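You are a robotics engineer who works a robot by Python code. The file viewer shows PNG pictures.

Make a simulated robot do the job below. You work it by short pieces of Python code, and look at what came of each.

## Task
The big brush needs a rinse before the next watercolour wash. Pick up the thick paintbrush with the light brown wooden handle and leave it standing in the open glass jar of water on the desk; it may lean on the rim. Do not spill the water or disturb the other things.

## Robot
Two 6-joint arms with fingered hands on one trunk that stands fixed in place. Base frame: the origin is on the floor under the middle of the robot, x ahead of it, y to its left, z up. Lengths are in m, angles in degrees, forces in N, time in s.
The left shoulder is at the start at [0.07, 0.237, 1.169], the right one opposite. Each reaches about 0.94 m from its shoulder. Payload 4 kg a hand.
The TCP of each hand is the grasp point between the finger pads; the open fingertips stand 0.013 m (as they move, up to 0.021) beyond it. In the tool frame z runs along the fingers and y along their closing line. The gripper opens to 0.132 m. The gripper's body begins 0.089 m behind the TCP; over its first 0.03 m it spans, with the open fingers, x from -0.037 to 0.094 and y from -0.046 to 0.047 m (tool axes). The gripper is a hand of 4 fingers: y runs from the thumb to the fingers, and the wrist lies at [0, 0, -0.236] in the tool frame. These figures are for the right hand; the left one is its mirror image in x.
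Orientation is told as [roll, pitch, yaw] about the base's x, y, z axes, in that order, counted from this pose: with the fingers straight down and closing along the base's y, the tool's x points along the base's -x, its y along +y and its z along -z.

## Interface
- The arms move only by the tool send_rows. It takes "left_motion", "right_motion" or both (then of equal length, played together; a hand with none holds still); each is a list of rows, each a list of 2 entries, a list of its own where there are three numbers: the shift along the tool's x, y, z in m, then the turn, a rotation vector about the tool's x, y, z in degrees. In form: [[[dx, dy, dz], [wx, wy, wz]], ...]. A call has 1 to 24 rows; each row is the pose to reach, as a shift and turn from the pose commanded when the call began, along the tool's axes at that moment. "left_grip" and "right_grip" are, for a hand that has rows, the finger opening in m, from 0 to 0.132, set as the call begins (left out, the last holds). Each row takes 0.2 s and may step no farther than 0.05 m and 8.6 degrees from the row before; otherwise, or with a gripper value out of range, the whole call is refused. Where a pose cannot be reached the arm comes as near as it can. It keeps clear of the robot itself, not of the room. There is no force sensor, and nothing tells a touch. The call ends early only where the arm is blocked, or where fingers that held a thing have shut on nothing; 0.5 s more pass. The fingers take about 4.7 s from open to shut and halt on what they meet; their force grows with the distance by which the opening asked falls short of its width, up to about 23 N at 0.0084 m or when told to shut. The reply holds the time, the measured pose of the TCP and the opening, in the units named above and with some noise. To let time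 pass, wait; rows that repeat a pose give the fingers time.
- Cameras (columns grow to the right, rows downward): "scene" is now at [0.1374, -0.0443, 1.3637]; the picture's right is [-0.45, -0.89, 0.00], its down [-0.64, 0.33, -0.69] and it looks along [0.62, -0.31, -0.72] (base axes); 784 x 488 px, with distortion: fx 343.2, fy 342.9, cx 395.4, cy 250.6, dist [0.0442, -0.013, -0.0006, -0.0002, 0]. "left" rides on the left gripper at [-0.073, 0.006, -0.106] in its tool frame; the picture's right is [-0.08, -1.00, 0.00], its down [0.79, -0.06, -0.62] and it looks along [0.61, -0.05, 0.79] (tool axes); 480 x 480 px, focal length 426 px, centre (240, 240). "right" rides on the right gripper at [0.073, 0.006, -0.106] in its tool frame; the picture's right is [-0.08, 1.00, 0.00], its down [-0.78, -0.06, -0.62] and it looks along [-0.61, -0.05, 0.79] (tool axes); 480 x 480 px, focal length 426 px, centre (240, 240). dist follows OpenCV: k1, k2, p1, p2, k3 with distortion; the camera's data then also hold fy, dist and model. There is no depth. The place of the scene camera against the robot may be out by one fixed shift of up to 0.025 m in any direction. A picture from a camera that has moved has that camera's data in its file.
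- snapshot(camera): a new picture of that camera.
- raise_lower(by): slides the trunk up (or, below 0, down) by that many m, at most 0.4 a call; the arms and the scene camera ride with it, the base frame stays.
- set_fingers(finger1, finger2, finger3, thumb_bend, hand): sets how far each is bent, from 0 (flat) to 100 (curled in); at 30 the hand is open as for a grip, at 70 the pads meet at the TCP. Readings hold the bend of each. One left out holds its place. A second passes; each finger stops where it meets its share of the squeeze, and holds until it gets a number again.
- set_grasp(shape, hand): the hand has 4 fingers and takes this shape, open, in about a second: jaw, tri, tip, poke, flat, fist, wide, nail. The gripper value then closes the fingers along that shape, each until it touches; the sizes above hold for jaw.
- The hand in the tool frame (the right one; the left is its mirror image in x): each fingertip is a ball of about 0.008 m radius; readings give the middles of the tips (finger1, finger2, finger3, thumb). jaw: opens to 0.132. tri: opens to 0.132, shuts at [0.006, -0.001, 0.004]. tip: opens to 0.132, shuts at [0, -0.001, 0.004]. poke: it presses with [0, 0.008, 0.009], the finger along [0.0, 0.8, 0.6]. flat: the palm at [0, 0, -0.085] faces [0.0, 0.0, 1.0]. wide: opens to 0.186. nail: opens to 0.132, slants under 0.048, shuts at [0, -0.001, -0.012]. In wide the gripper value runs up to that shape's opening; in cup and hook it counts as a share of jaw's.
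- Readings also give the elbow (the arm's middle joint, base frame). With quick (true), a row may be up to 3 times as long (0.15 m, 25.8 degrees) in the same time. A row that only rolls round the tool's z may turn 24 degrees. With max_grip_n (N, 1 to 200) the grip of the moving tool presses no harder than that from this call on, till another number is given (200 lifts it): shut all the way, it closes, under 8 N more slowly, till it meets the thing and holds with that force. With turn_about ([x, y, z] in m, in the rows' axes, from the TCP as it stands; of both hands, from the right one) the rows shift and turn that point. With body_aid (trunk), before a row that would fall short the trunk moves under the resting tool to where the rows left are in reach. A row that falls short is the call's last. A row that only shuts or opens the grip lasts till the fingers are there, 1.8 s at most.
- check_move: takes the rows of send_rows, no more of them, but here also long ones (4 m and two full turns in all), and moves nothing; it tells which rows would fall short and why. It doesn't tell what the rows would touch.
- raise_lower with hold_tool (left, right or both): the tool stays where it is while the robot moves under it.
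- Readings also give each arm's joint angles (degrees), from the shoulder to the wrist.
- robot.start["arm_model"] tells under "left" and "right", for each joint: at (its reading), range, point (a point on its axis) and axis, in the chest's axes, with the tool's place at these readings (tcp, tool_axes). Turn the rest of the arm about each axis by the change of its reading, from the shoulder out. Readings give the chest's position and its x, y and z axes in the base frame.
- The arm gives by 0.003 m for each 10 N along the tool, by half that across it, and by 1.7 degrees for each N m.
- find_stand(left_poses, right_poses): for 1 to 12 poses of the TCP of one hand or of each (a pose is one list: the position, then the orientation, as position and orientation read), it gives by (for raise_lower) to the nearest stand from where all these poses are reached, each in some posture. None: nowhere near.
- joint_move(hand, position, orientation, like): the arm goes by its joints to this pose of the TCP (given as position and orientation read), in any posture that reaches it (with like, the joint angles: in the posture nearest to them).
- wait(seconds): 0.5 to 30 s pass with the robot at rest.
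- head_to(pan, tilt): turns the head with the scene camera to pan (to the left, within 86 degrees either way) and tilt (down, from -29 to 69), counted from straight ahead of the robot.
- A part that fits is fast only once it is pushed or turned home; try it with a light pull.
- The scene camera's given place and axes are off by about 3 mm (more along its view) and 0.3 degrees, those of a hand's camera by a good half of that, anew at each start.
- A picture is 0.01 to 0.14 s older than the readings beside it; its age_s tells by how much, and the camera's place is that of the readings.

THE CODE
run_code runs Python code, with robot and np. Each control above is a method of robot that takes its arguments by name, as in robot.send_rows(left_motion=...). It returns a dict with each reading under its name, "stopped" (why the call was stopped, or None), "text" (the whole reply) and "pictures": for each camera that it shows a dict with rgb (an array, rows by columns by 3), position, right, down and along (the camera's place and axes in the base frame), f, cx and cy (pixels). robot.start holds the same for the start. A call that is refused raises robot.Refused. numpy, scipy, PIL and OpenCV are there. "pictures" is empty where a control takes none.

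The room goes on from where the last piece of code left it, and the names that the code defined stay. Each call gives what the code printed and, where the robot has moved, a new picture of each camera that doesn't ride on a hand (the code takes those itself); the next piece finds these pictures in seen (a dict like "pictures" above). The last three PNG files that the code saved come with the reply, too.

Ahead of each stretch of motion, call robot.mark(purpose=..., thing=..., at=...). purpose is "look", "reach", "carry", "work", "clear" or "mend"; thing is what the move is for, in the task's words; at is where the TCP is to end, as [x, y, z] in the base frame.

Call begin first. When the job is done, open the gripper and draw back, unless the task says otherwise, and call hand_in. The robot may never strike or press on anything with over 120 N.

Request:
begin()

```text
The code runs in /workdir/runs/start0.
time_s: 0.0
left_position: [0.436, 0.3704, 1.0341]
left_orientation: [-0.1, 0.1, -0.1]
left_gripper_width: 0.1316
left_shape: jaw
left_bend: [30.0, 30.0, 30.0, 30.0]
left_fingertips: [[-0.0232, 0.0738, 0.0048], [-0.0002, 0.0741, 0.0045], [0.0225, 0.074, 0.0044], [-0.0002, -0.0757, 0.0032]]
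left_joint angles: [-10.1, 141.0, 0.0, 120.6, -47.5, 57.3, -67.6]
left_elbow: [0.149, 0.4615, 1.4357]
right_position: [0.3886, -0.5532, 1.1379]
right_orientation: [0.0, -0.1, 0.0]
right_gripper_width: 0.1317
right_shape: jaw
right_bend: [30.0, 30.0, 30.0, 30.0]
right_fingertips: [[0.023, 0.074, 0.0055], [0.0, 0.0743, 0.0043], [-0.0228, 0.0742, 0.0051], [0.0011, -0.075, 0.0041]]
right_joint angles: [23.3, 101.2, 0.0, 101.2, -74.4, 110.7, 101.8]
right_elbow: [0.0696, -0.5894, 1.2459]
trunk travel left (down, up): [-0.652, 0.288]
chest position: [0.0006, -0.0004, 1.1686]
chest axes: [[1.0, -0.0001, -0.0003], [0.0001, 1.0, 0.0], [0.0003, 0.0, 1.0]]
head pan, tilt: [-27.0, 46.1]
at 0 s; pictures: scene
```

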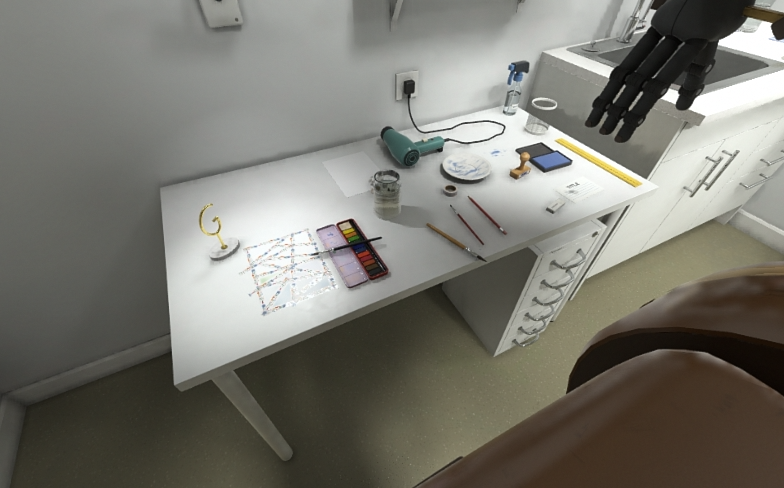

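```python
import numpy as np, cv2, json
from PIL import Image
print(robot.start.keys())
print({k:v for k,v in robot.start.items() if k not in('pictures','text')})
S0=robot.snapshot(camera="scene")
p=S0['pictures']['scene']
print({k:v for k,v in p.items() if k!='rgb'})
im=Image.fromarray(p['rgb'])
im.crop((340,130,560,290)).resize((1320,960),Image.LANCZOS).save('a.png')
for c in('left','right'):
    r=robot.snapshot(camera=c); q=r['pictures'][c]
    Image.fromarray(q['rgb']).resize((960,960),Image.LANCZOS).save(c+'.png')
    print({k:v for k,v in q.items() if k!='rgb'})
```

```text
dict_keys(['stopped', 'text', 'time_s', 'left_position', 'left_orientation', 'left_gripper_width', 'left_shape', 'left_bend', 'left_fingertips', 'left_joint angles', 'left_elbow', 'right_position', 'right_orientation', 'right_gripper_width', 'right_shape', 'right_bend', 'right_fingertips', 'right_joint angles', 'right_elbow', 'trunk travel left (down, up)', 'chest position', 'chest axes', 'head pan, tilt', 'pictures', 'arm_model'])
{'stopped': None, 'time_s': 0.0, 'left_position': [0.436, 0.3704, 1.0341], 'left_orientation': [-0.1, 0.1, -0.1], 'left_gripper_width': 0.1316, 'left_shape': 'jaw', 'left_bend': [30.0, 30.0, 30.0, 30.0], 'left_fingertips': [[-0.0232, 0.0738, 0.0048], [-0.0002, 0.0741, 0.0045], [0.0225, 0.074, 0.0044], [-0.0002, -0.0757, 0.0032]], 'left_joint angles': [-10.1, 141.0, 0.0, 120.6, -47.5, 57.3, -67.6], 'left_elbow': [0.149, 0.4615, 1.4357], 'right_position': [0.3886, -0.5532, 1.1379], 'right_orientation': [0.0, -0.1, 0.0], 'right_gripper_width': 0.1317, 'right_shape': 'jaw', 'right_bend': [30.0, 30.0, 30.0, 30.0], 'right_fingertips': [[0.023, 0.074, 0.0055], [0.0, 0.0743, 0.0043], [-0.0228, 0.0742, 0.0051], [0.0011, -0.075, 0.0041]], 'right_joint angles': [23.3, 101.2, 0.0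, 101.2, -74.4, 110.7, 101.8], 'right_elbow': [0.0696, -0.5894, 1.2459], 'trunk travel left (down, up)': [-0.652, 0.288], 'chest position': [0.0006, -0.0004, 1.1686], 'chest axes': [[1.0, -0.0001, -0.0003], [0.0001, 1.0, 0.0], [0.0003, 0.0, 1.0]], 'head pan, tilt': [-27.0, 46.1], 'arm_model': {'left': {'at': [-10.12, 140.97, 0.0, 120.58, -47.45, 57.26, -67.65], 'range': [[-66.0, 170.0], [-23.0, 147.0], [0.0, 0.0], [2.0, 144.0], [-164.0, 164.0], [-115.0, 115.0], [-172.0, 172.0]], 'point': [[0.0697, 0.1638, 0.0003], [0.0697, 0.2368, 0.0003], [0.0844, 0.3045, 0.0825], [0.1493, 0.4625, 0.2689], [0.2537, 0.4444, 0.2276], [0.4345, 0.37, 0.1022], [0.4346, 0.37, 0.0472]], 'axis': [[0.0, -1.0, 0.0], [0.9845, 0.0, -0.1755], [0.0, 0.0, 0.0], [-0.1105, 0.7768, -0.62], [-0.7783, 0.3203, 0.5401], [0.3807, 0.9247, 0.0001], [-0.0009, 0.0003, 1.0]], 'slides': [False, False, False, False, False, False, False], 'tcp': [0.4347, 0.3699, -0.1342], 'tool_axes': [[-1.0, 0.0004, -0.0009], [0.0004, 1.0, -0.0003], [0.0009, -0.0003, -1.0]]}, 'right': {'at': [23.35, 101.19, 0.0, 101.21, -74.36, 110.71, 101.75], 'range': [[-66.0, 170.0], [-23.0, 147.0], [0.0, 0.0], [2.0, 144.0], [-164.0, 164.0], [-115.0, 115.0], [-172.0, 172.0]], 'point': [[0.0697, -0.1637, 0.0003], [0.0697, -0.2367, 0.0003], [0.0614, -0.3422, 0.0194], [0.0708, -0.5883, 0.0766], [0.1741, -0.5975, 0.1232], [0.3868, -0.5532, 0.2055], [0.3868, -0.5532, 0.1505]], 'axis': [[0.0, -1.0, 0.0], [-0.918, 0.0, -0.3965], [0.0, 0.0, 0.0], [-0.389, 0.1942, 0.9005], [0.9155, 0.1907, 0.3543], [-0.204, 0.979, 0.0002], [0.0007, 0.0003, -1.0]], 'slides': [False, False, False, False, False, False, False], 'tcp': [0.3869, -0.5531, -0.0309], 'tool_axes': [[-1.0, -0.0003, -0.0007], [-0.0003, 1.0, 0.0003], [0.0007, 0.0003, -1.0]]}}}
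{'position': array([ 0.1374, -0.0443,  1.3637]), 'right': array([-4.534e-01, -8.913e-01,  1.000e-04]), 'down': array([-0.6428,  0.3269, -0.6928]), 'along': array([ 0.6175, -0.3142, -0.7211]), 'f': 343.2, 'cx': 395.4, 'cy': 250.6, 'fy': 342.9, 'dist': array([ 0.0442, -0.013 , -0.0006, -0.0002,  0.    ]), 'model': 'radial', 'age_s': 0.088}
{'position': array([0.5084, 0.3758, 1.1407]), 'right': array([ 7.510e-02, -9.971e-01,  1.000e-04]), 'down': array([-0.7865, -0.0591,  0.6147]), 'along': array([-0.6129, -0.0463, -0.7888]), 'f': 425.5, 'cx': 240.0, 'cy': 240.0, 'age_s': 0.074}
{'position': array([ 0.3139, -0.5467,  1.2426]), 'right': array([7.76e-02, 9.97e-01, 5.00e-04]), 'down': array([ 0.7854, -0.0614,  0.616 ]), 'along': array([ 0.6142, -0.0474, -0.7877]), 'f': 425.5, 'cx': 240.0, 'cy': 240.0, 'age_s': 0.081}
at 0 s; pictures: a.png, left.png, right.png
```

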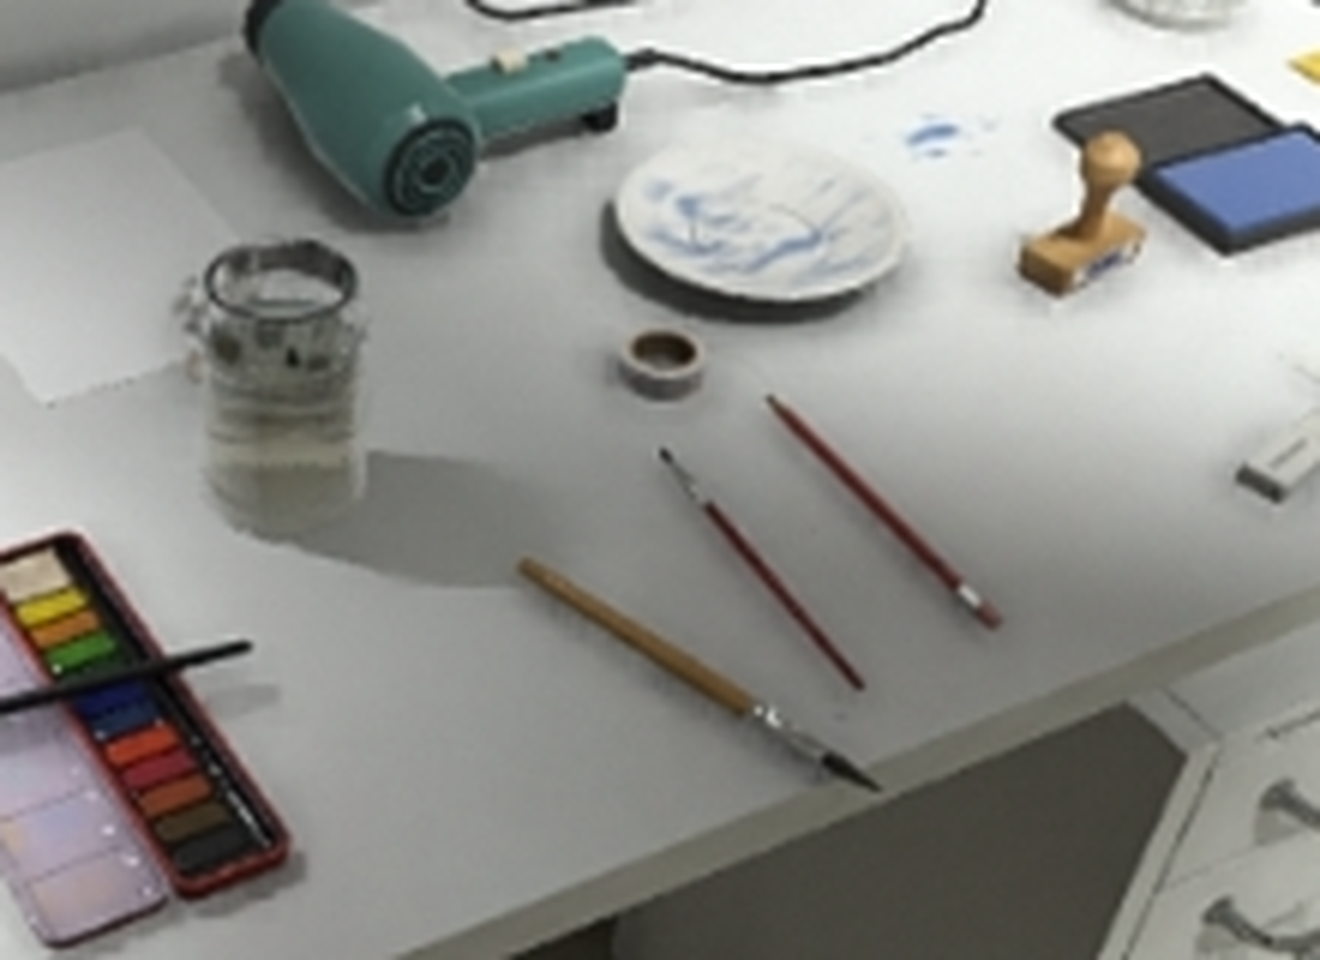

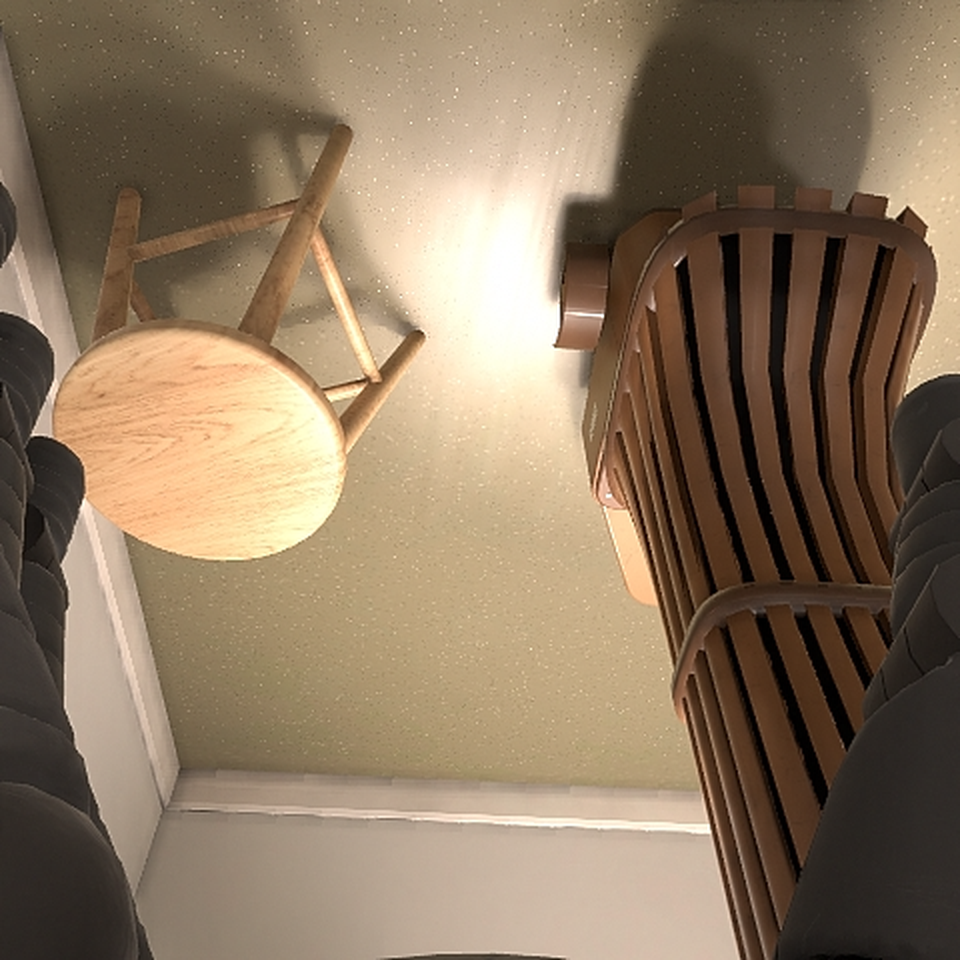

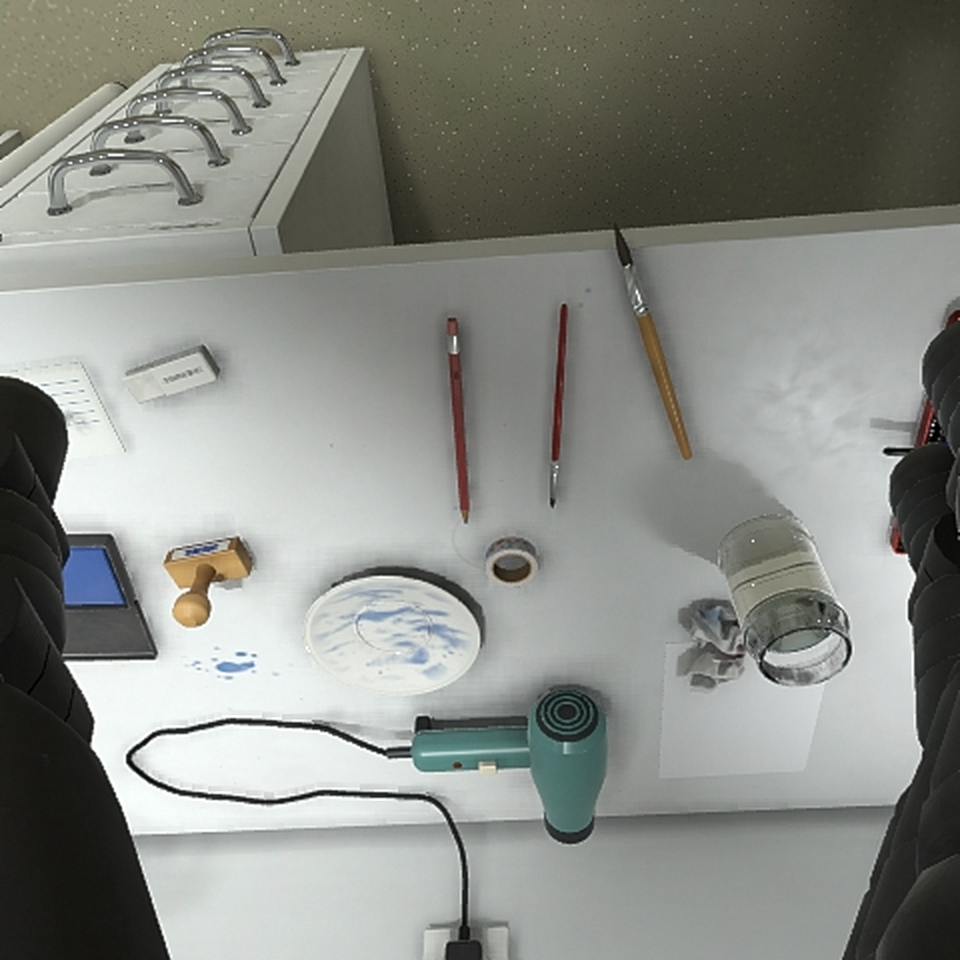

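```python
from scipy.spatial.transform import Rotation as Ro
def avgsnap(c,n=6):
    ps=[robot.snapshot(camera=c)['pictures'][c] for i in range(n)]
    q=dict(ps[0]); q['rgb']=np.mean([x['rgb'].astype(float) for x in ps],0).round().astype(np.uint8)
    for k in('position','right','down','along'): q[k]=np.mean([x[k] for x in ps],0)
    return q
def ray(p,u,v):
    if 'dist' in p:
        K=np.array([[p['f'],0,p['cx']],[0,p['fy'],p['cy']],[0,0,1]])
        x,y=cv2.undistortPoints(np.array([[[u,v]]],float),K,np.array(p['dist']))[0,0]
    else: x,y=(u-p['cx'])/p['f'],(v-p['cy'])/p['f']
    d=x*np.array(p['right'])+y*np.array(p['down'])+np.array(p['along'])
    return np.array(p['position']),d/np.linalg.norm(d)
def proj(p,P):
    P=np.atleast_2d(P)-p['position']
    c=np.c_[P@p['right'],P@p['down'],P@p['along']]
    if 'dist' in p:
        K=np.array([[p['f'],0,p['cx']],[0,p['fy'],p['cy']],[0,0,1]])
        return cv2.projectPoints(c,np.zeros(3),np.zeros(3),K,np.array(p['dist']))[0][:,0]
    return c[:,:2]/c[:,2:]*p['f']+[p['cx'],p['cy']]
def onz(p,u,v,z):
    o,d=ray(p,u,v); return o+d*(z-o[2])/d[2]
def tri(*rs):
    A=np.zeros((3,3));b=np.zeros(3)
    for o,d in rs:
        M=np.eye(3)-np.outer(d,d);A+=M;b+=M@o
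    P=np.linalg.solve(A,b)
    return P,[np.linalg.norm(np.cross(P-o,d)) for o,d in rs]
def crop(p,box,s,name,grid=10):
    im=np.array(Image.fromarray(p['rgb']).crop(box).resize(((box[2]-box[0])*s,(box[3]-box[1])*s),Image.BICUBIC)).copy()
    if grid:
        for x in range((box[0]//grid+1)*grid,box[2],grid):
            X=int((x-box[0]+.5)*s); cv2.line(im,(X,0),(X,8),(255,0,0),1); cv2.putText(im,str(x),(X-12,20),0,.35,(255,0,0),1)
        for y in range((box[1]//grid+1)*grid,box[3],grid):
            Y=int((y-box[1]+.5)*s); cv2.line(im,(0,Y),(8,Y),(255,0,0),1); cv2.putText(im,str(y),(10,Y+4),0,.35,(255,0,0),1)
    Image.fromarray(im).save(name); return im
sc0=avgsnap('scene'); r0=avgsnap('right')
crop(sc0,(360,160,520,280),8,'a.png'); crop(r0,(210,100,440,360),5,'b.png')
```

```text
at 0 s; pictures: a.png, b.png
```

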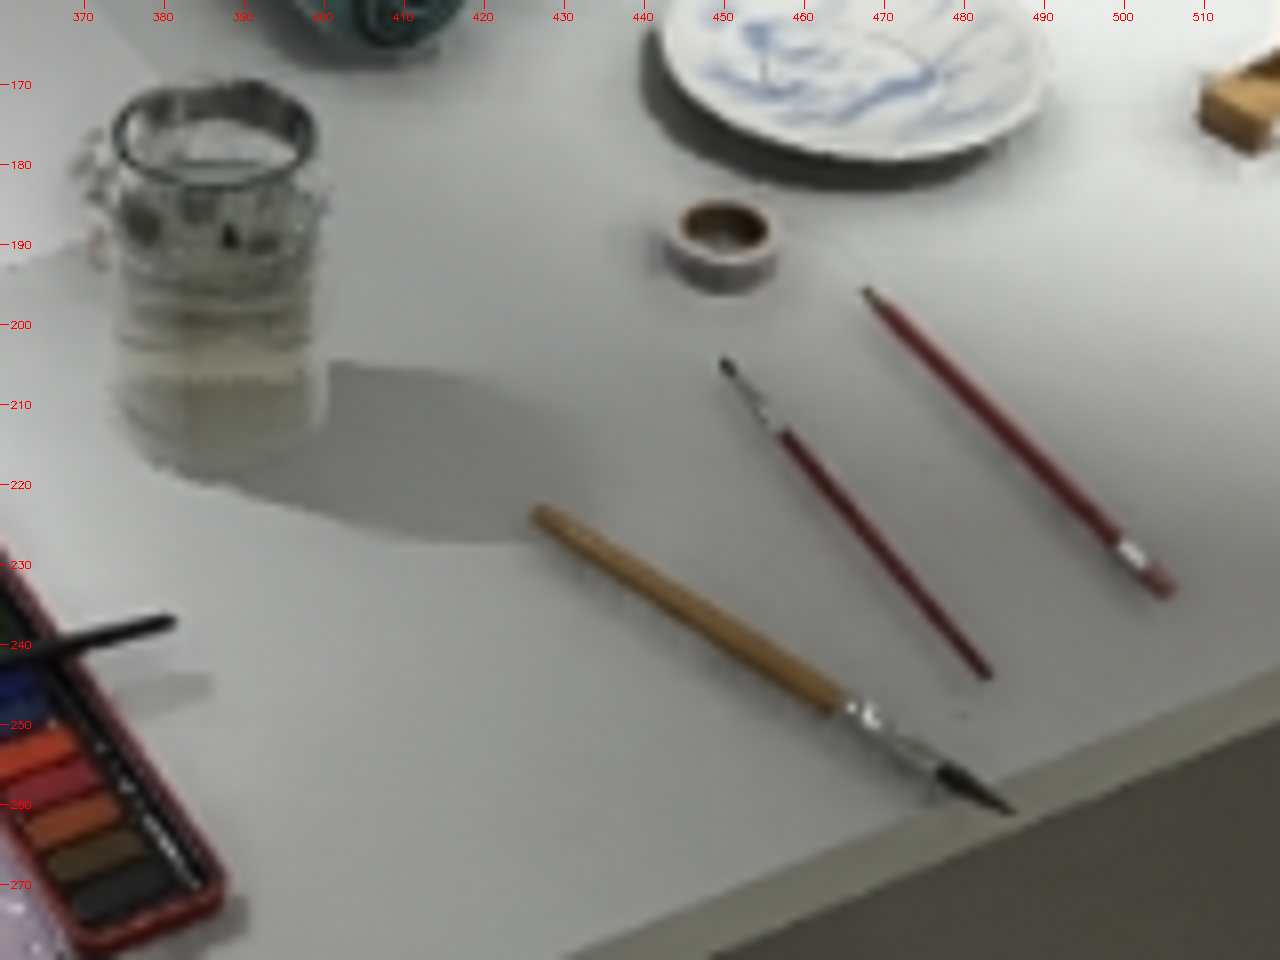

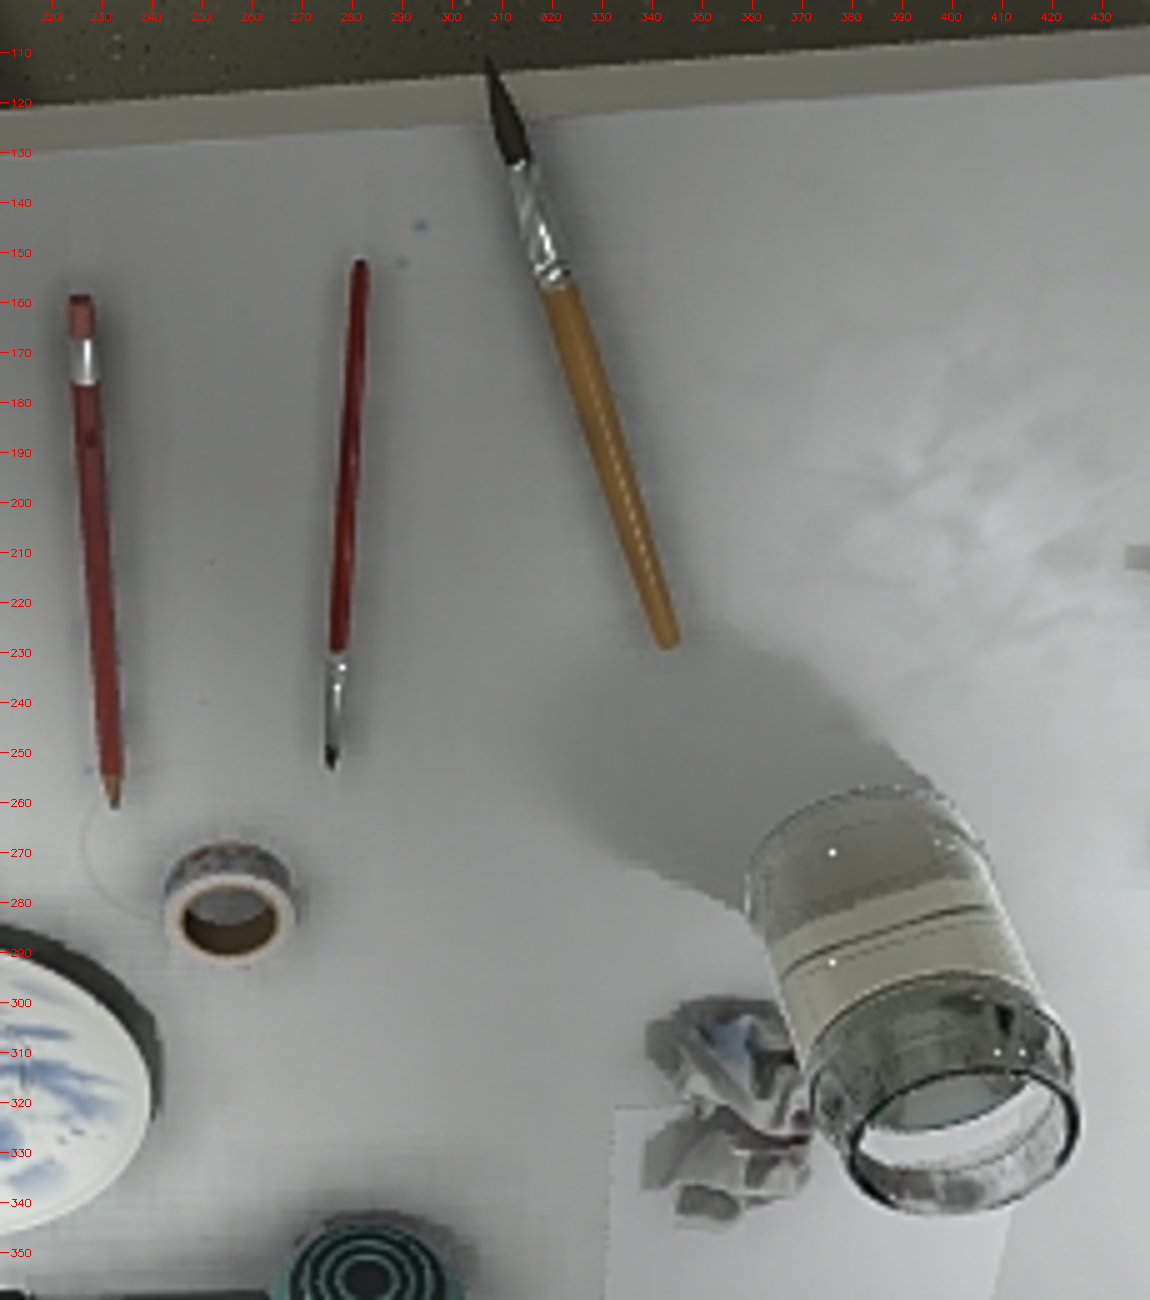

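```python
np.set_printoptions(precision=4,suppress=True)
A=lambda X,Y:(360+X/8-.5,160+Y/8-.5)
B=lambda X,Y:(210+X/5-.5,100+Y/5-.5)
cor={'btip':(A(1016,813),B(487,57)),'bend':(A(533,511),B(669,648)),'bferr':(A(840,703),B(558,288)),'bhair':(A(940,768),B(519,163)),
'thin_end':(A(991,679),B(361,260)),'thin_tip':(A(722,359),B(331,770)),'thin_f':(A(782,431),B(338,652)),'pen_tip':(A(864,288),B(115,808)),'pen_end':(A(1170,592),B(80,297)),
'tape':(A(724,226),B(230,920)),'rim':(A(215,135),B(963,1141)),'dot':(A(962,714),B(420,226))}
for k,(a,b) in cor.items():
    P,e=tri(ray(sc0,*a),ray(r0,*b)); print(k,P,np.array(e))
crop(sc0,(480,60,680,230),6,'a.png'); crop(r0,(0,100,280,440),4,'b.png')
```

```text
btip [ 0.514  -0.4811  0.7631] [0.0088 0.0088]
bend [ 0.697  -0.4249  0.7562] [0.0097 0.0097]
bferr [ 0.5761 -0.4621  0.7609] [0.0087 0.0087]
bhair [ 0.5408 -0.473   0.7614] [0.0079 0.0079]
thin_end [ 0.5654 -0.5111  0.7587] [0.0085 0.0085]
thin_tip [ 0.735  -0.5233  0.7567] [0.0098 0.0098]
thin_f [ 0.6914 -0.5197  0.7573] [0.0107 0.0107]
pen_tip [ 0.7442 -0.5893  0.7579] [0.0101 0.0101]
pen_end [ 0.5683 -0.5818  0.7628] [0.0087 0.0087]
tape [ 0.7871 -0.5569  0.7666] [0.011 0.011]
rim [ 0.7952 -0.3575  0.8614] [0.0104 0.0104]
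dot [ 0.5588 -0.4961  0.7562] [0.0087 0.0087]
at 0 s; pictures: a.png, b.png
```

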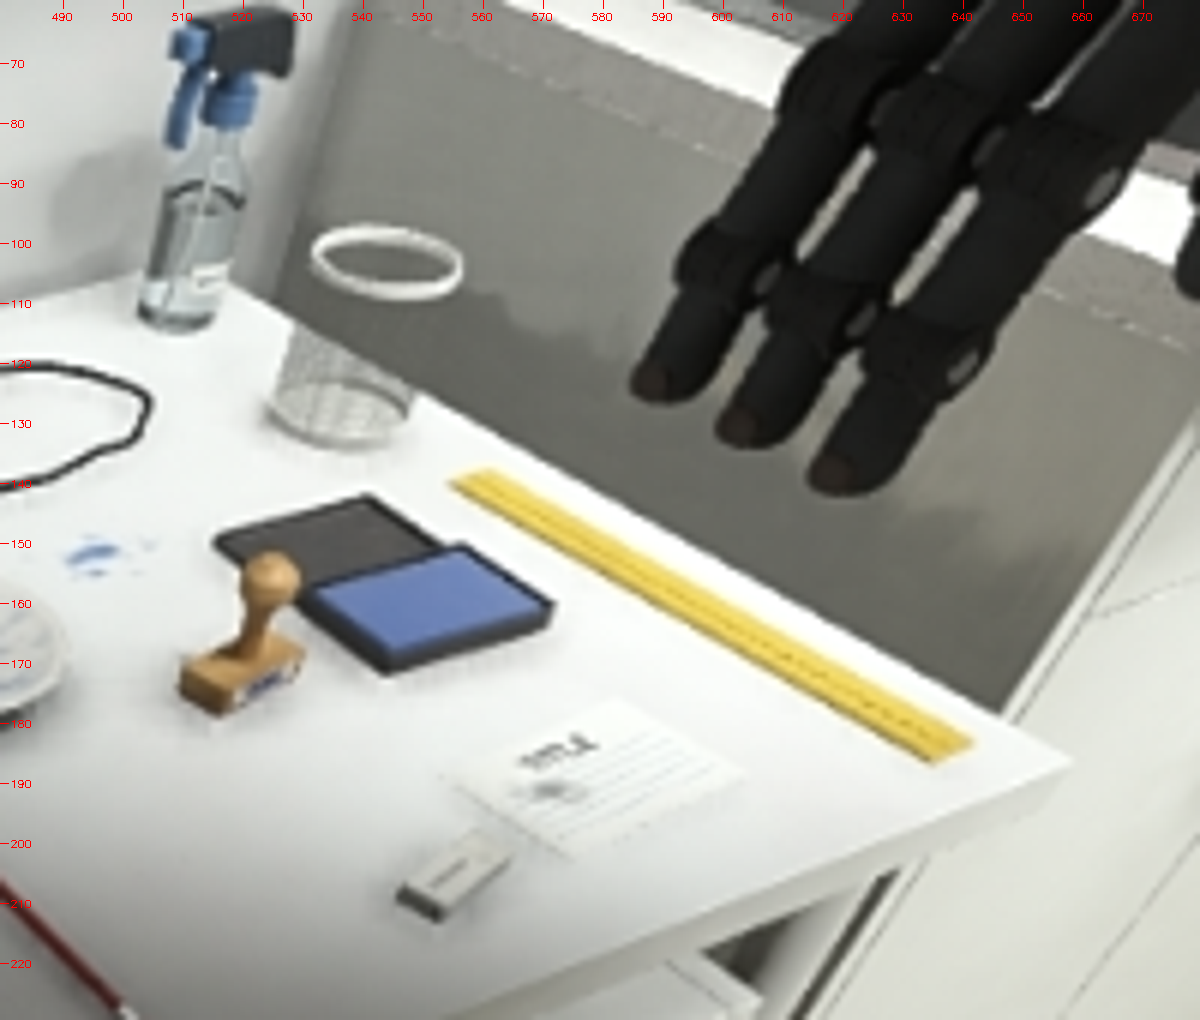

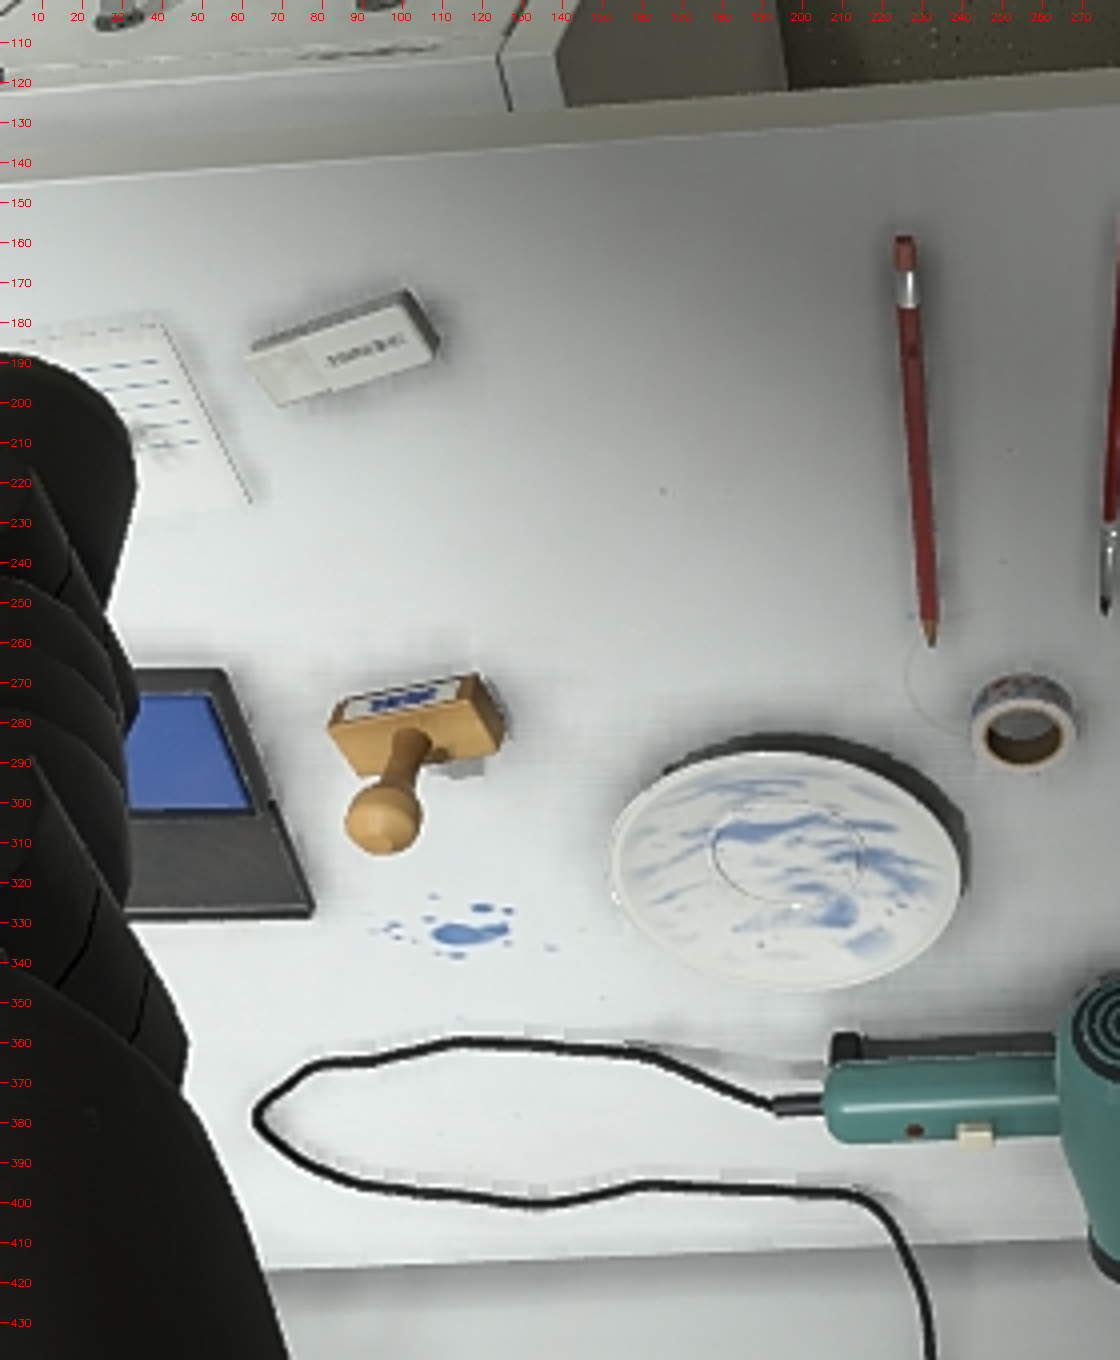

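```python
from scipy.optimize import least_squares
R0=np.diag([-1.,1,-1])
def Rm(o): return Ro.from_euler('xyz',o,degrees=True).as_matrix()@R0
def ori(R): return Ro.from_matrix(R@R0.T).as_euler('xyz',degrees=True)
A2=lambda X,Y:(480+X/6-.5,60+Y/6-.5)
B2=lambda X,Y:(0+X/4-.5,100+Y/4-.5)
cor.update({'knob':(A2(270,578),B2(383,819)),'blot':(A2(92,554),B2(466,934)),'padc':(A2(213,541),B2(314,912)),'padblue':(A2(314,595),B2(251,808)),'padblue2':(A2(388,652),B2(209,695)),'eras':(A2(440,908),B2(403,305))})
st=robot.start
Rr=Rm(st['right_orientation']); pr=np.array(st['right_position'])
tips=np.array([[0.023,0.074,0.005],[0,0.074,0.005],[-0.023,0.074,0.005],[0,-0.076,0.004]])@Rr.T+pr
print(proj(sc0,tips))
obs=np.array([A2(846,462),A2(752,416),A2(665,373)]); print(obs)
def adj(p,dx,w):
    q=dict(p);R=Ro.from_rotvec(w).as_matrix()
    q['position']=p['position']+dx
    for k in('right','down','along'):q[k]=R@p[k]
    return q
def res(x):
    s=adj(sc0,x[:3],x[3:6]); r=adj(r0,x[6:9],x[9:12]); out=[]
    for k,(a,b) in cor.items():
        o1,d1=ray(s,*a);o2,d2=ray(r,*b);n=np.cross(d1,d2);n/=np.linalg.norm(n)
        out.append((o1-o2)@n/0.0015)
    out+=list((proj(s,tips[:3])-obs).ravel()/1.0)
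    out+=list(x[:3]/0.015)+list(x[3:6]/np.radians(.25))+list(x[6:9]/0.0015)+list(x[9:12]/np.radians(.15))
    return np.array(out)
sol=least_squares(res,np.zeros(12)); print(sol.x,sol.fun)
sc=adj(sc0,sol.x[:3],sol.x[3:6]); rr=adj(r0,sol.x[6:9],sol.x[9:12])
for k,(a,b) in cor.items():
    P,e=tri(ray(sc,*a),ray(rr,*b)); print(k,P,np.array(e))
crop(sc0,(570,0,784,160),6,'a.png');print(proj(sc,tips))
```

```text
[[619.0995 149.0604]
 [603.9814 141.0406]
 [589.8223 133.5061]
 [679.9565 115.3923]]
[[620.5    136.5   ]
 [604.8333 128.8333]
 [590.3333 121.6667]]
[-0.0045  0.001  -0.0127 -0.0002  0.0055 -0.0023  0.0013  0.0003  0.0009
  0.0005 -0.0025  0.0005] [ 0.7674 -0.2667 -0.2942 -0.8009 -0.2548 -0.4343  1.2009 -0.1695  0.0746
  0.7517  0.0118  0.0906  1.2905 -0.0033 -0.2908 -1.5137  0.5525  0.354
 -0.4358 -0.0813 -0.0923 -0.2243  0.0599 -0.3943 -0.3028  0.0637 -0.847
 -0.0441  1.2498 -0.5173  0.8512  0.2093  0.5779  0.2015 -0.9639  0.1974]
btip [ 0.5141 -0.4808  0.749 ] [0.0006 0.0006]
bend [ 0.6964 -0.4242  0.746 ] [0.0002 0.0002]
bferr [ 0.5762 -0.4616  0.7482] [0.0002 0.0002]
bhair [ 0.5409 -0.4726  0.748 ] [0.0006 0.0006]
thin_end [ 0.5663 -0.5116  0.7446] [0.0002 0.0002]
thin_tip [ 0.7355 -0.5237  0.7455] [0.0003 0.0003]
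thin_f [ 0.6923 -0.5203  0.7452] [0.0009 0.0009]
pen_tip [ 0.7456 -0.5907  0.7458] [0.0001 0.0001]
pen_end [ 0.5703 -0.5843  0.7467] [0.0001 0.0001]
tape [ 0.7874 -0.5575  0.7559] [0.0006 0.0006]
rim [ 0.7924 -0.3569  0.8542] [0. 0.]
dot [ 0.5594 -0.4963  0.7423] [0.0001 0.0001]
knob [ 0.7656 -0.7971  0.804 ] [0.001 0.001]
blot [ 0.9089 -0.8185  0.7379] [0. 0.]
padc [ 0.8806 -0.8782  0.7446] [0.0002 0.0002]
padblue [ 0.8038 -0.8779  0.7532] [0.0011 0.0011]
padblue2 [ 0.7441 -0.8744  0.7518] [0.0004 0.0004]
eras [ 0.5806 -0.7511  0.7498] [0.0003 0.0003]
[[620.0642 136.4187]
 [604.741  128.609 ]
 [590.3932 121.2723]
 [681.3386 103.6336]]
at 0 s; pictures: a.png
```

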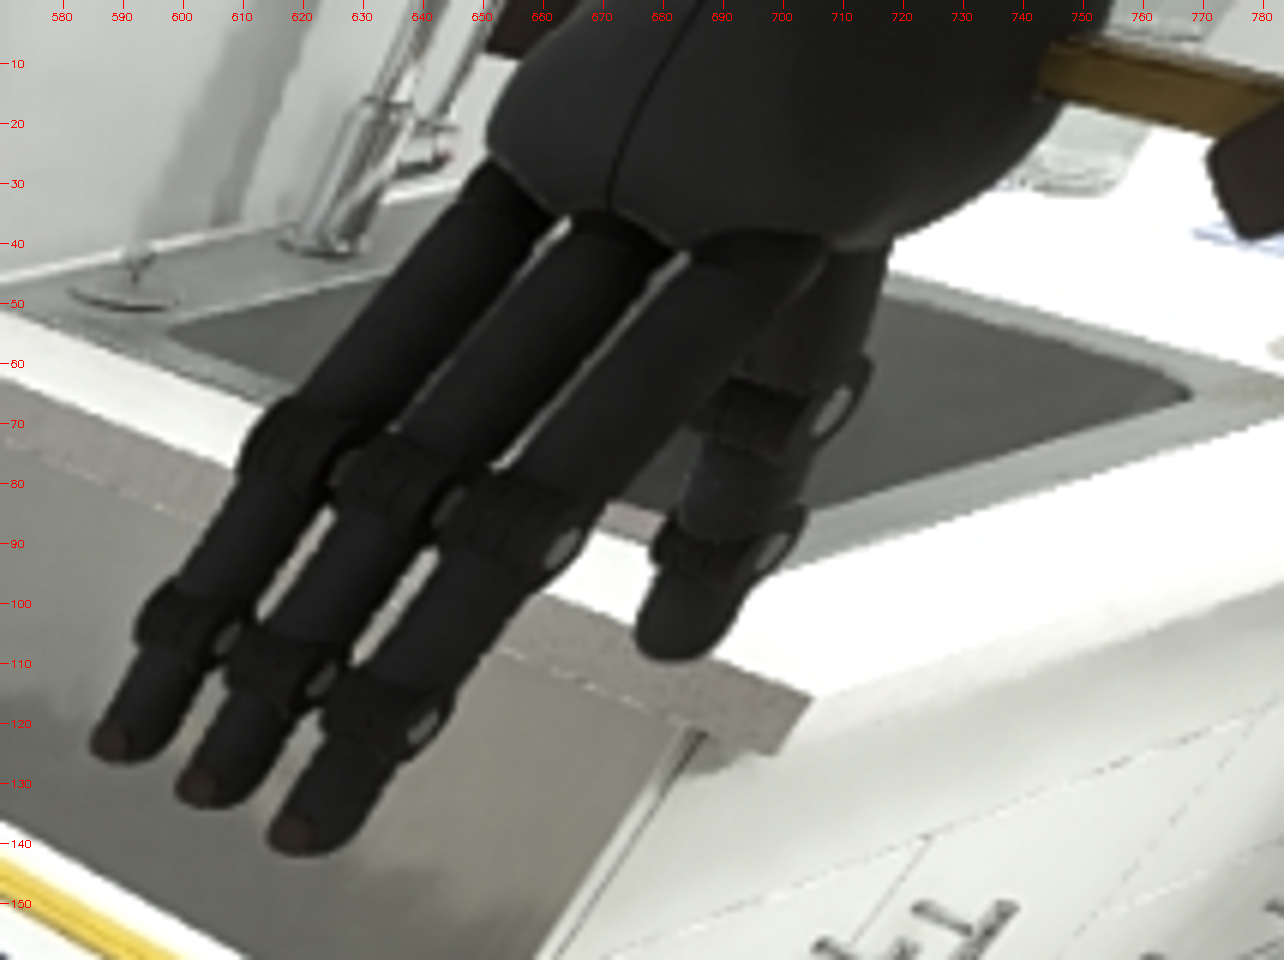

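```python
am=robot.start['arm_model']['right']; chest=np.array(st['chest position'])
q0=np.array(am['at']); rng=np.array(am['range'])
def fk(q,chest=chest):
    R=np.eye(3);t=np.zeros(3);pts=[]
    for i in range(7):
        a=np.array(am['axis'][i]);p=np.array(am['point'][i]); pts.append(R@p+t+chest)
        if np.linalg.norm(a)<.5: continue
        Ri=Ro.from_rotvec(a/np.linalg.norm(a)*np.radians(q[i]-q0[i])).as_matrix()
        t=R@(p-Ri@p)+t;R=R@Ri
    return R@np.array(am['tcp'])+t+chest,R@np.array(am['tool_axes']).T,pts
idx=[0,1,3,4,5,6]
def ik(P,R,qs,chest=chest):
    def f(x):
        q=np.zeros(7);q[idx]=x;p,r,_=fk(q,chest)
        return np.r_[(p-P)*1000,Ro.from_matrix(r@R.T).as_rotvec()*200]
    s=least_squares(f,np.clip(np.array(qs)[idx],rng[idx,0]+.01,rng[idx,1]-.01),bounds=(rng[idx,0],rng[idx,1]))
    q=np.zeros(7);q[idx]=s.x;return q,np.linalg.norm(s.fun)
btip=np.array([.5141,-.4808,.747]);bend=np.array([.6964,-.4242,.746])
u=(bend-btip);u[2]=0;u/=np.linalg.norm(u);yaw=np.degrees(np.arctan2(u[1],u[0]));print(yaw)
G=bend-u*0.055
q,e=ik(G+[0,0,.12],Rm([0,0,yaw]),q0);print(q,e)
qg,e=ik(G,Rm([0,0,yaw]),q);print(qg,e,fk(qg)[2][3])
for yw in(-20,0,17,35):
  for pt in(-70,-80,-90):
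    q=qg
    for z in(1.02,.885):
        q,e=ik(np.array([.81,-.357,z]),Rm([0,pt,yw]),q);print(yw,pt,z,q.round(0),round(e,1),fk(q)[2][3])
```

```text
17.248379059653924
[  46.5649   24.1365    0.       69.1887 -160.7515  115.       63.7164] 12.145099247813546
[  40.7383   21.5195    0.       60.3869 -163.4481  102.6668   62.0379] 1.7050755197469142e-11 [ 0.3116 -0.3686  0.9367]
-20 -70 1.02 [  37.   19.    0.   91. -164.   60.   99.] 59.0 [ 0.3003 -0.3548  0.9185]
-20 -70 0.885 [  28.   17.    0.   82. -164.   41.   96.] 59.9 [ 0.2592 -0.3397  0.8804]
-20 -80 1.02 [  33.   19.    0.   91. -164.   46.   97.] 63.4 [ 0.2789 -0.3568  0.9013]
-20 -80 0.885 [  25.   16.    0.   79. -164.   23.   92.] 61.7 [ 0.2437 -0.3332  0.8687]
-20 -90 1.02 [  29.   19.    0.   89. -164.   28.   92.] 65.8 [ 0.2628 -0.3514  0.8873]
-20 -90 0.885 [  24.   13.    0.   71. -164.    3.   86.] 58.4 [ 0.2408 -0.3179  0.8626]
0 -70 1.02 [  37.   18.    0.   91. -162.   58.   90.] 0.0 [ 0.2995 -0.349   0.9152]
0 -70 0.885 [  27.   16.    0.   82. -162.   40.   87.] 0.0 [ 0.257  -0.3358  0.8776]
0 -80 1.02 [  32.   18.    0.   92. -162.   44.   91.] 0.0 [ 0.2762 -0.3507  0.8966]
0 -80 0.885 [  24.   16.    0.   81. -159.   25.   84.] 0.0 [ 0.2401 -0.3336  0.8667]
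0 -90 1.02 [  28.   18.    0.   90. -162.   28.   90.] 0.0 [ 0.2591 -0.3478  0.8833]
0 -90 0.885 [  23.   15.    0.   76. -145.   10.   69.] 0.0 [ 0.2326 -0.3283  0.861 ]
17 -70 1.02 [  39.   26.    0.   84. -133.   57.   70.] 0.0 [ 0.2975 -0.3925  0.9373]
17 -70 0.885 [  30.   23.    0.   75. -127.   43.   56.] 0.0 [ 0.2643 -0.3756  0.8994]
17 -80 1.02 [  34.   26.    0.   84. -126.   43.   64.] 0.0 [ 0.2758 -0.3965  0.9203]
17 -80 0.885 [  27.   23.    0.   73. -111.   32.   41.] 0.0 [ 0.2501 -0.3745  0.8892]
17 -90 1.02 [  31.   26.    0.   83. -113.   31.   52.] 0.0 [ 0.2616 -0.3935  0.9074]
17 -90 0.885 [ 26.  21.   0.  68. -82.  26.  12.] 0.0 [ 0.2458 -0.3681  0.8835]
35 -70 1.02 [  46.   29.    0.   68. -109.   65.   44.] 0.0 [ 0.3182 -0.41    0.9738]
35 -70 0.885 [  39.   26.    0.   58. -102.   56.   27.] 0.0 [ 0.2984 -0.3936  0.9388]
35 -80 1.02 [ 42.  30.   0.  68. -97.  56.  36.] 0.0 [ 0.3014 -0.4141  0.9574]
35 -80 0.885 [ 37.  26.   0.  54. -86.  52.  13.] 0.0 [ 0.2905 -0.3928  0.9308]
35 -90 1.02 [ 39.  29.   0.  66. -82.  49.  23.] 0.0 [ 0.2916 -0.4114  0.9451]
35 -90 0.885 [ 37.  25.   0.  47. -69.  51.  -3.] 0.0 [ 0.2932 -0.3865  0.9292]
at 0 s; pictures: none, as the robot has not moved
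```

```python
rs=np.random.RandomState(0)
def allik(P,R,dz=0,n=25):
    out=[]
    for i in range(n):
        q,e=ik(P,R,rs.uniform(rng[:,0],rng[:,1]),chest+[0,0,dz])
        if e<.5 and not any(np.abs(q-o).max()<2 for o in out): out.append(q)
    return out
for dz in(-.1,0,.05,.1,.15):
    print('dz',dz)
    for nm,P,o in(('pre',G+[0,0,.1],[0,0,yaw]),('g',G+[0,0,-.005],[0,0,yaw]),('above',np.array([.85,-.345,1.02]),[0,-72,yaw]),('in',np.array([.81,-.352,.88]),[0,-72,yaw])):
        print(' ',nm,[list(q.round(0)) for q in allik(P,Rm(o),dz,14)])
print(robot.find_stand(right_poses=[list(G+[0,0,.1])+[0,0,yaw],list(G)+[0,0,yaw],[.85,-.345,1.02,0,-72,yaw],[.81,-.352,.88,0,-72,yaw]])['text'])
```

```text
dz -0.1
  pre []
  g [[np.float64(46.0), np.float64(23.0), np.float64(0.0), np.float64(68.0), np.float64(18.0), np.float64(-115.0), np.float64(-117.0)], [np.float64(46.0), np.float64(23.0), np.float64(0.0), np.float64(68.0), np.float64(-162.0), np.float64(115.0), np.float64(63.0)]]
  above [[np.float64(54.0), np.float64(22.0), np.float64(0.0), np.float64(76.0), np.float64(-137.0), np.float64(62.0), np.float64(69.0)], [np.float64(54.0), np.float64(22.0), np.float64(0.0), np.float64(76.0), np.float64(43.0), np.float64(-62.0), np.float64(-111.0)]]
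  in [[np.float64(35.0), np.float64(25.0), np.float64(0.0), np.float64(83.0), np.float64(49.0), np.float64(-50.0), np.float64(-114.0)], [np.float64(35.0), np.float64(25.0), np.float64(0.0), np.float64(83.0), np.float64(-131.0), np.float64(50.0), np.float64(66.0)]]
dz 0
  pre []
  g [[np.float64(41.0), np.float64(21.0), np.float64(0.0), np.float64(60.0), np.float64(16.0), np.float64(-102.0), np.float64(-118.0)], [np.float64(41.0), np.float64(21.0), np.float64(0.0), np.float64(60.0), np.float64(-164.0), np.float64(102.0), np.float64(62.0)]]
  above [[np.float64(44.0), np.float64(21.0), np.float64(0.0), np.float64(74.0), np.float64(46.0), np.float64(-53.0), np.float64(-116.0)], [np.float64(44.0), np.float64(21.0), np.float64(0.0), np.float64(74.0), np.float64(-134.0), np.float64(53.0), np.float64(64.0)]]
  in [[np.float64(29.0), np.float64(22.0), np.float64(0.0), np.float64(74.0), np.float64(56.0), np.float64(-40.0), np.float64(-127.0)], [np.float64(29.0), np.float64(22.0), np.float64(0.0), np.float64(74.0), np.float64(-124.0), np.float64(40.0), np.float64(53.0)]]
dz 0.05
  pre [[np.float64(43.0), np.float64(23.0), np.float64(0.0), np.float64(65.0), np.float64(17.0), np.float64(-109.0), np.float64(-117.0)], [np.float64(43.0), np.float64(23.0), np.float64(0.0), np.float64(65.0), np.float64(-163.0), np.float64(109.0), np.float64(63.0)]]
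  g [[np.float64(40.0), np.float64(20.0), np.float64(0.0), np.float64(53.0), np.float64(15.0), np.float64(-94.0), np.float64(-119.0)]]
  above [[np.float64(41.0), np.float64(21.0), np.float64(0.0), np.float64(72.0), np.float64(49.0), np.float64(-48.0), np.float64(-121.0)], [np.float64(41.0), np.float64(21.0), np.float64(0.0), np.float64(72.0), np.float64(-131.0), np.float64(48.0), np.float64(59.0)]]
  in [[np.float64(28.0), np.float64(21.0), np.float64(0.0), np.float64(68.0), np.float64(-118.0), np.float64(35.0), np.float64(44.0)], [np.float64(28.0), np.float64(21.0), np.float64(0.0), np.float64(68.0), np.float64(62.0), np.float64(-35.0), np.float64(-136.0)]]
dz 0.1
  pre [[np.float64(41.0), np.float64(22.0), np.float64(0.0), np.float64(60.0), np.float64(17.0), np.float64(-103.0), np.float64(-118.0)], [np.float64(41.0), np.float64(22.0), np.float64(0.0), np.float64(60.0), np.float64(-163.0), np.float64(103.0), np.float64(62.0)]]
  g [[np.float64(41.0), np.float64(19.0), np.float64(0.0), np.float64(43.0), np.float64(14.0), np.float64(-86.0), np.float64(-121.0)]]
  above [[np.float64(38.0), np.float64(20.0), np.float64(0.0), np.float64(67.0), np.float64(52.0), np.float64(-43.0), np.float64(-127.0)], [np.float64(38.0), np.float64(20.0), np.float64(0.0), np.float64(67.0), np.float64(-128.0), np.float64(43.0), np.float64(53.0)]]
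  in [[np.float64(29.0), np.float64(19.0), np.float64(0.0), np.float64(59.0), np.float64(-109.0), np.float64(32.0), np.float64(31.0)], [np.float64(29.0), np.float64(19.0), np.float64(0.0), np.float64(59.0), np.float64(71.0), np.float64(-32.0), np.float64(-149.0)]]
dz 0.15
  pre [[np.float64(40.0), np.float64(20.0), np.float64(0.0), np.float64(54.0), np.float64(15.0), np.float64(-95.0), np.float64(-119.0)]]
  g [[np.float64(47.0), np.float64(17.0), np.float64(0.0), np.float64(24.0), np.float64(12.0), np.float64(-73.0), np.float64(-124.0)]]
  above [[np.float64(37.0), np.float64(19.0), np.float64(0.0), np.float64(62.0), np.float64(-122.0), np.float64(38.0), np.float64(45.0)], [np.float64(37.0), np.float64(19.0), np.float64(0.0), np.float64(62.0), np.float64(58.0), np.float64(-38.0), np.float64(-135.0)]]
  in [[np.float64(31.0), np.float64(17.0), np.float64(0.0), np.float64(48.0), np.float64(-94.0), np.float64(29.0), np.float64(12.0)], [np.float64(31.0), np.float64(17.0), np.float64(0.0), np.float64(48.0), np.float64(85.0), np.float64(-29.0), np.float64(-168.0)]]
by: 0.0
at 0 s; pictures: scene
```

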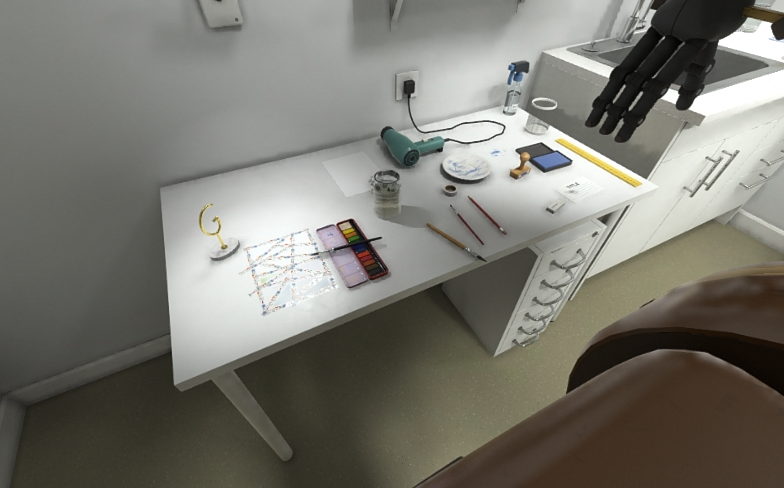

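```python
qA=np.array([41,21,0,60,-160,102,62.])
for ro in(-4,-2,0,2,4):
    for z,pt in((.84,-8),(.78,0),(.735,0)):
        q,e=ik(np.array([G[0],G[1],z]),Rm([ro,pt,yaw]),qA);print(ro,z,pt,q.round(1),round(e,1))
qp,e=ik(np.array([G[0],G[1],.84]),Rm([2,-8,yaw]),qA)
for t in np.linspace(0,1,9):
    p,R,pts=fk(q0+(qp-q0)*t);print(round(t,2),p,ori(R).round(0),pts[3])
```

```text
-4 0.84 -8 [  38.6   25.7    0.    78.9 -158.   109.5   67.3] 0.0
-4 0.78 0 [  39.7   22.3    0.    67.9 -164.   106.6   63.5] 6.7
-4 0.735 0 [  37.7   21.5    0.    63.7 -164.   100.4   62.8] 8.6
-2 0.84 -8 [  39.2   26.3    0.    77.5 -155.7  109.7   67.2] 0.0
-2 0.78 0 [  41.    22.     0.    65.8 -164.   107.    63. ] 2.0
-2 0.735 0 [  39.1   21.3    0.    61.4 -164.   100.8   62.3] 3.9
0 0.84 -8 [  39.9   26.9    0.    76.  -153.6  109.8   67.1] 0.0
0 0.78 0 [  42.    22.2    0.    63.8 -162.9  107.3   62.7] 0.0
0 0.735 0 [  40.4   21.3    0.    59.1 -163.7  101.1   61.8] 0.0
2 0.84 -8 [  40.6   27.4    0.    74.4 -151.5  110.    66.9] 0.0
2 0.78 0 [  42.9   22.7    0.    62.  -161.   107.4   62.4] 0.0
2 0.735 0 [  41.4   21.8    0.    57.2 -161.8  101.2   61.3] 0.0
4 0.84 -8 [  41.3   27.9    0.    72.8 -149.5  110.1   66.6] 0.0
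4 0.78 0 [  43.8   23.2    0.    60.1 -159.1  107.5   62. ] 0.0
4 0.735 0 [  42.4   22.2    0.    55.1 -160.   101.3   60.7] 0.0
0.0 [ 0.3875 -0.5535  1.1377] [ 0. -0.  0.] [ 0.0714 -0.5887  1.2452]
0.12 [ 0.4203 -0.5756  1.1049] [ 1. -4.  1.] [ 0.0932 -0.5953  1.1935]
0.25 [ 0.4538 -0.5893  1.0679] [ 2. -8.  2.] [ 0.119  -0.5927  1.1434]
0.38 [ 0.4878 -0.5933  1.0276] [  2. -10.   4.] [ 0.148  -0.5808  1.0963]
0.5 [ 0.5219 -0.5863  0.9856] [  2. -11.   5.] [ 0.1791 -0.5601  1.0536]
0.62 [ 0.5555 -0.5674  0.9437] [  3. -11.   7.] [ 0.2113 -0.531   1.0166]
0.75 [ 0.5877 -0.5364  0.904 ] [  3. -11.   9.] [ 0.2432 -0.4943  0.9861]
0.88 [ 0.6176 -0.4938  0.8688] [  2. -10.  13.] [ 0.2736 -0.4509  0.963 ]
1.0 [ 0.6439 -0.4405  0.84  ] [ 2. -8. 17.] [ 0.301  -0.4021  0.9476]
at 0 s; pictures: none, as the robot has not moved
```

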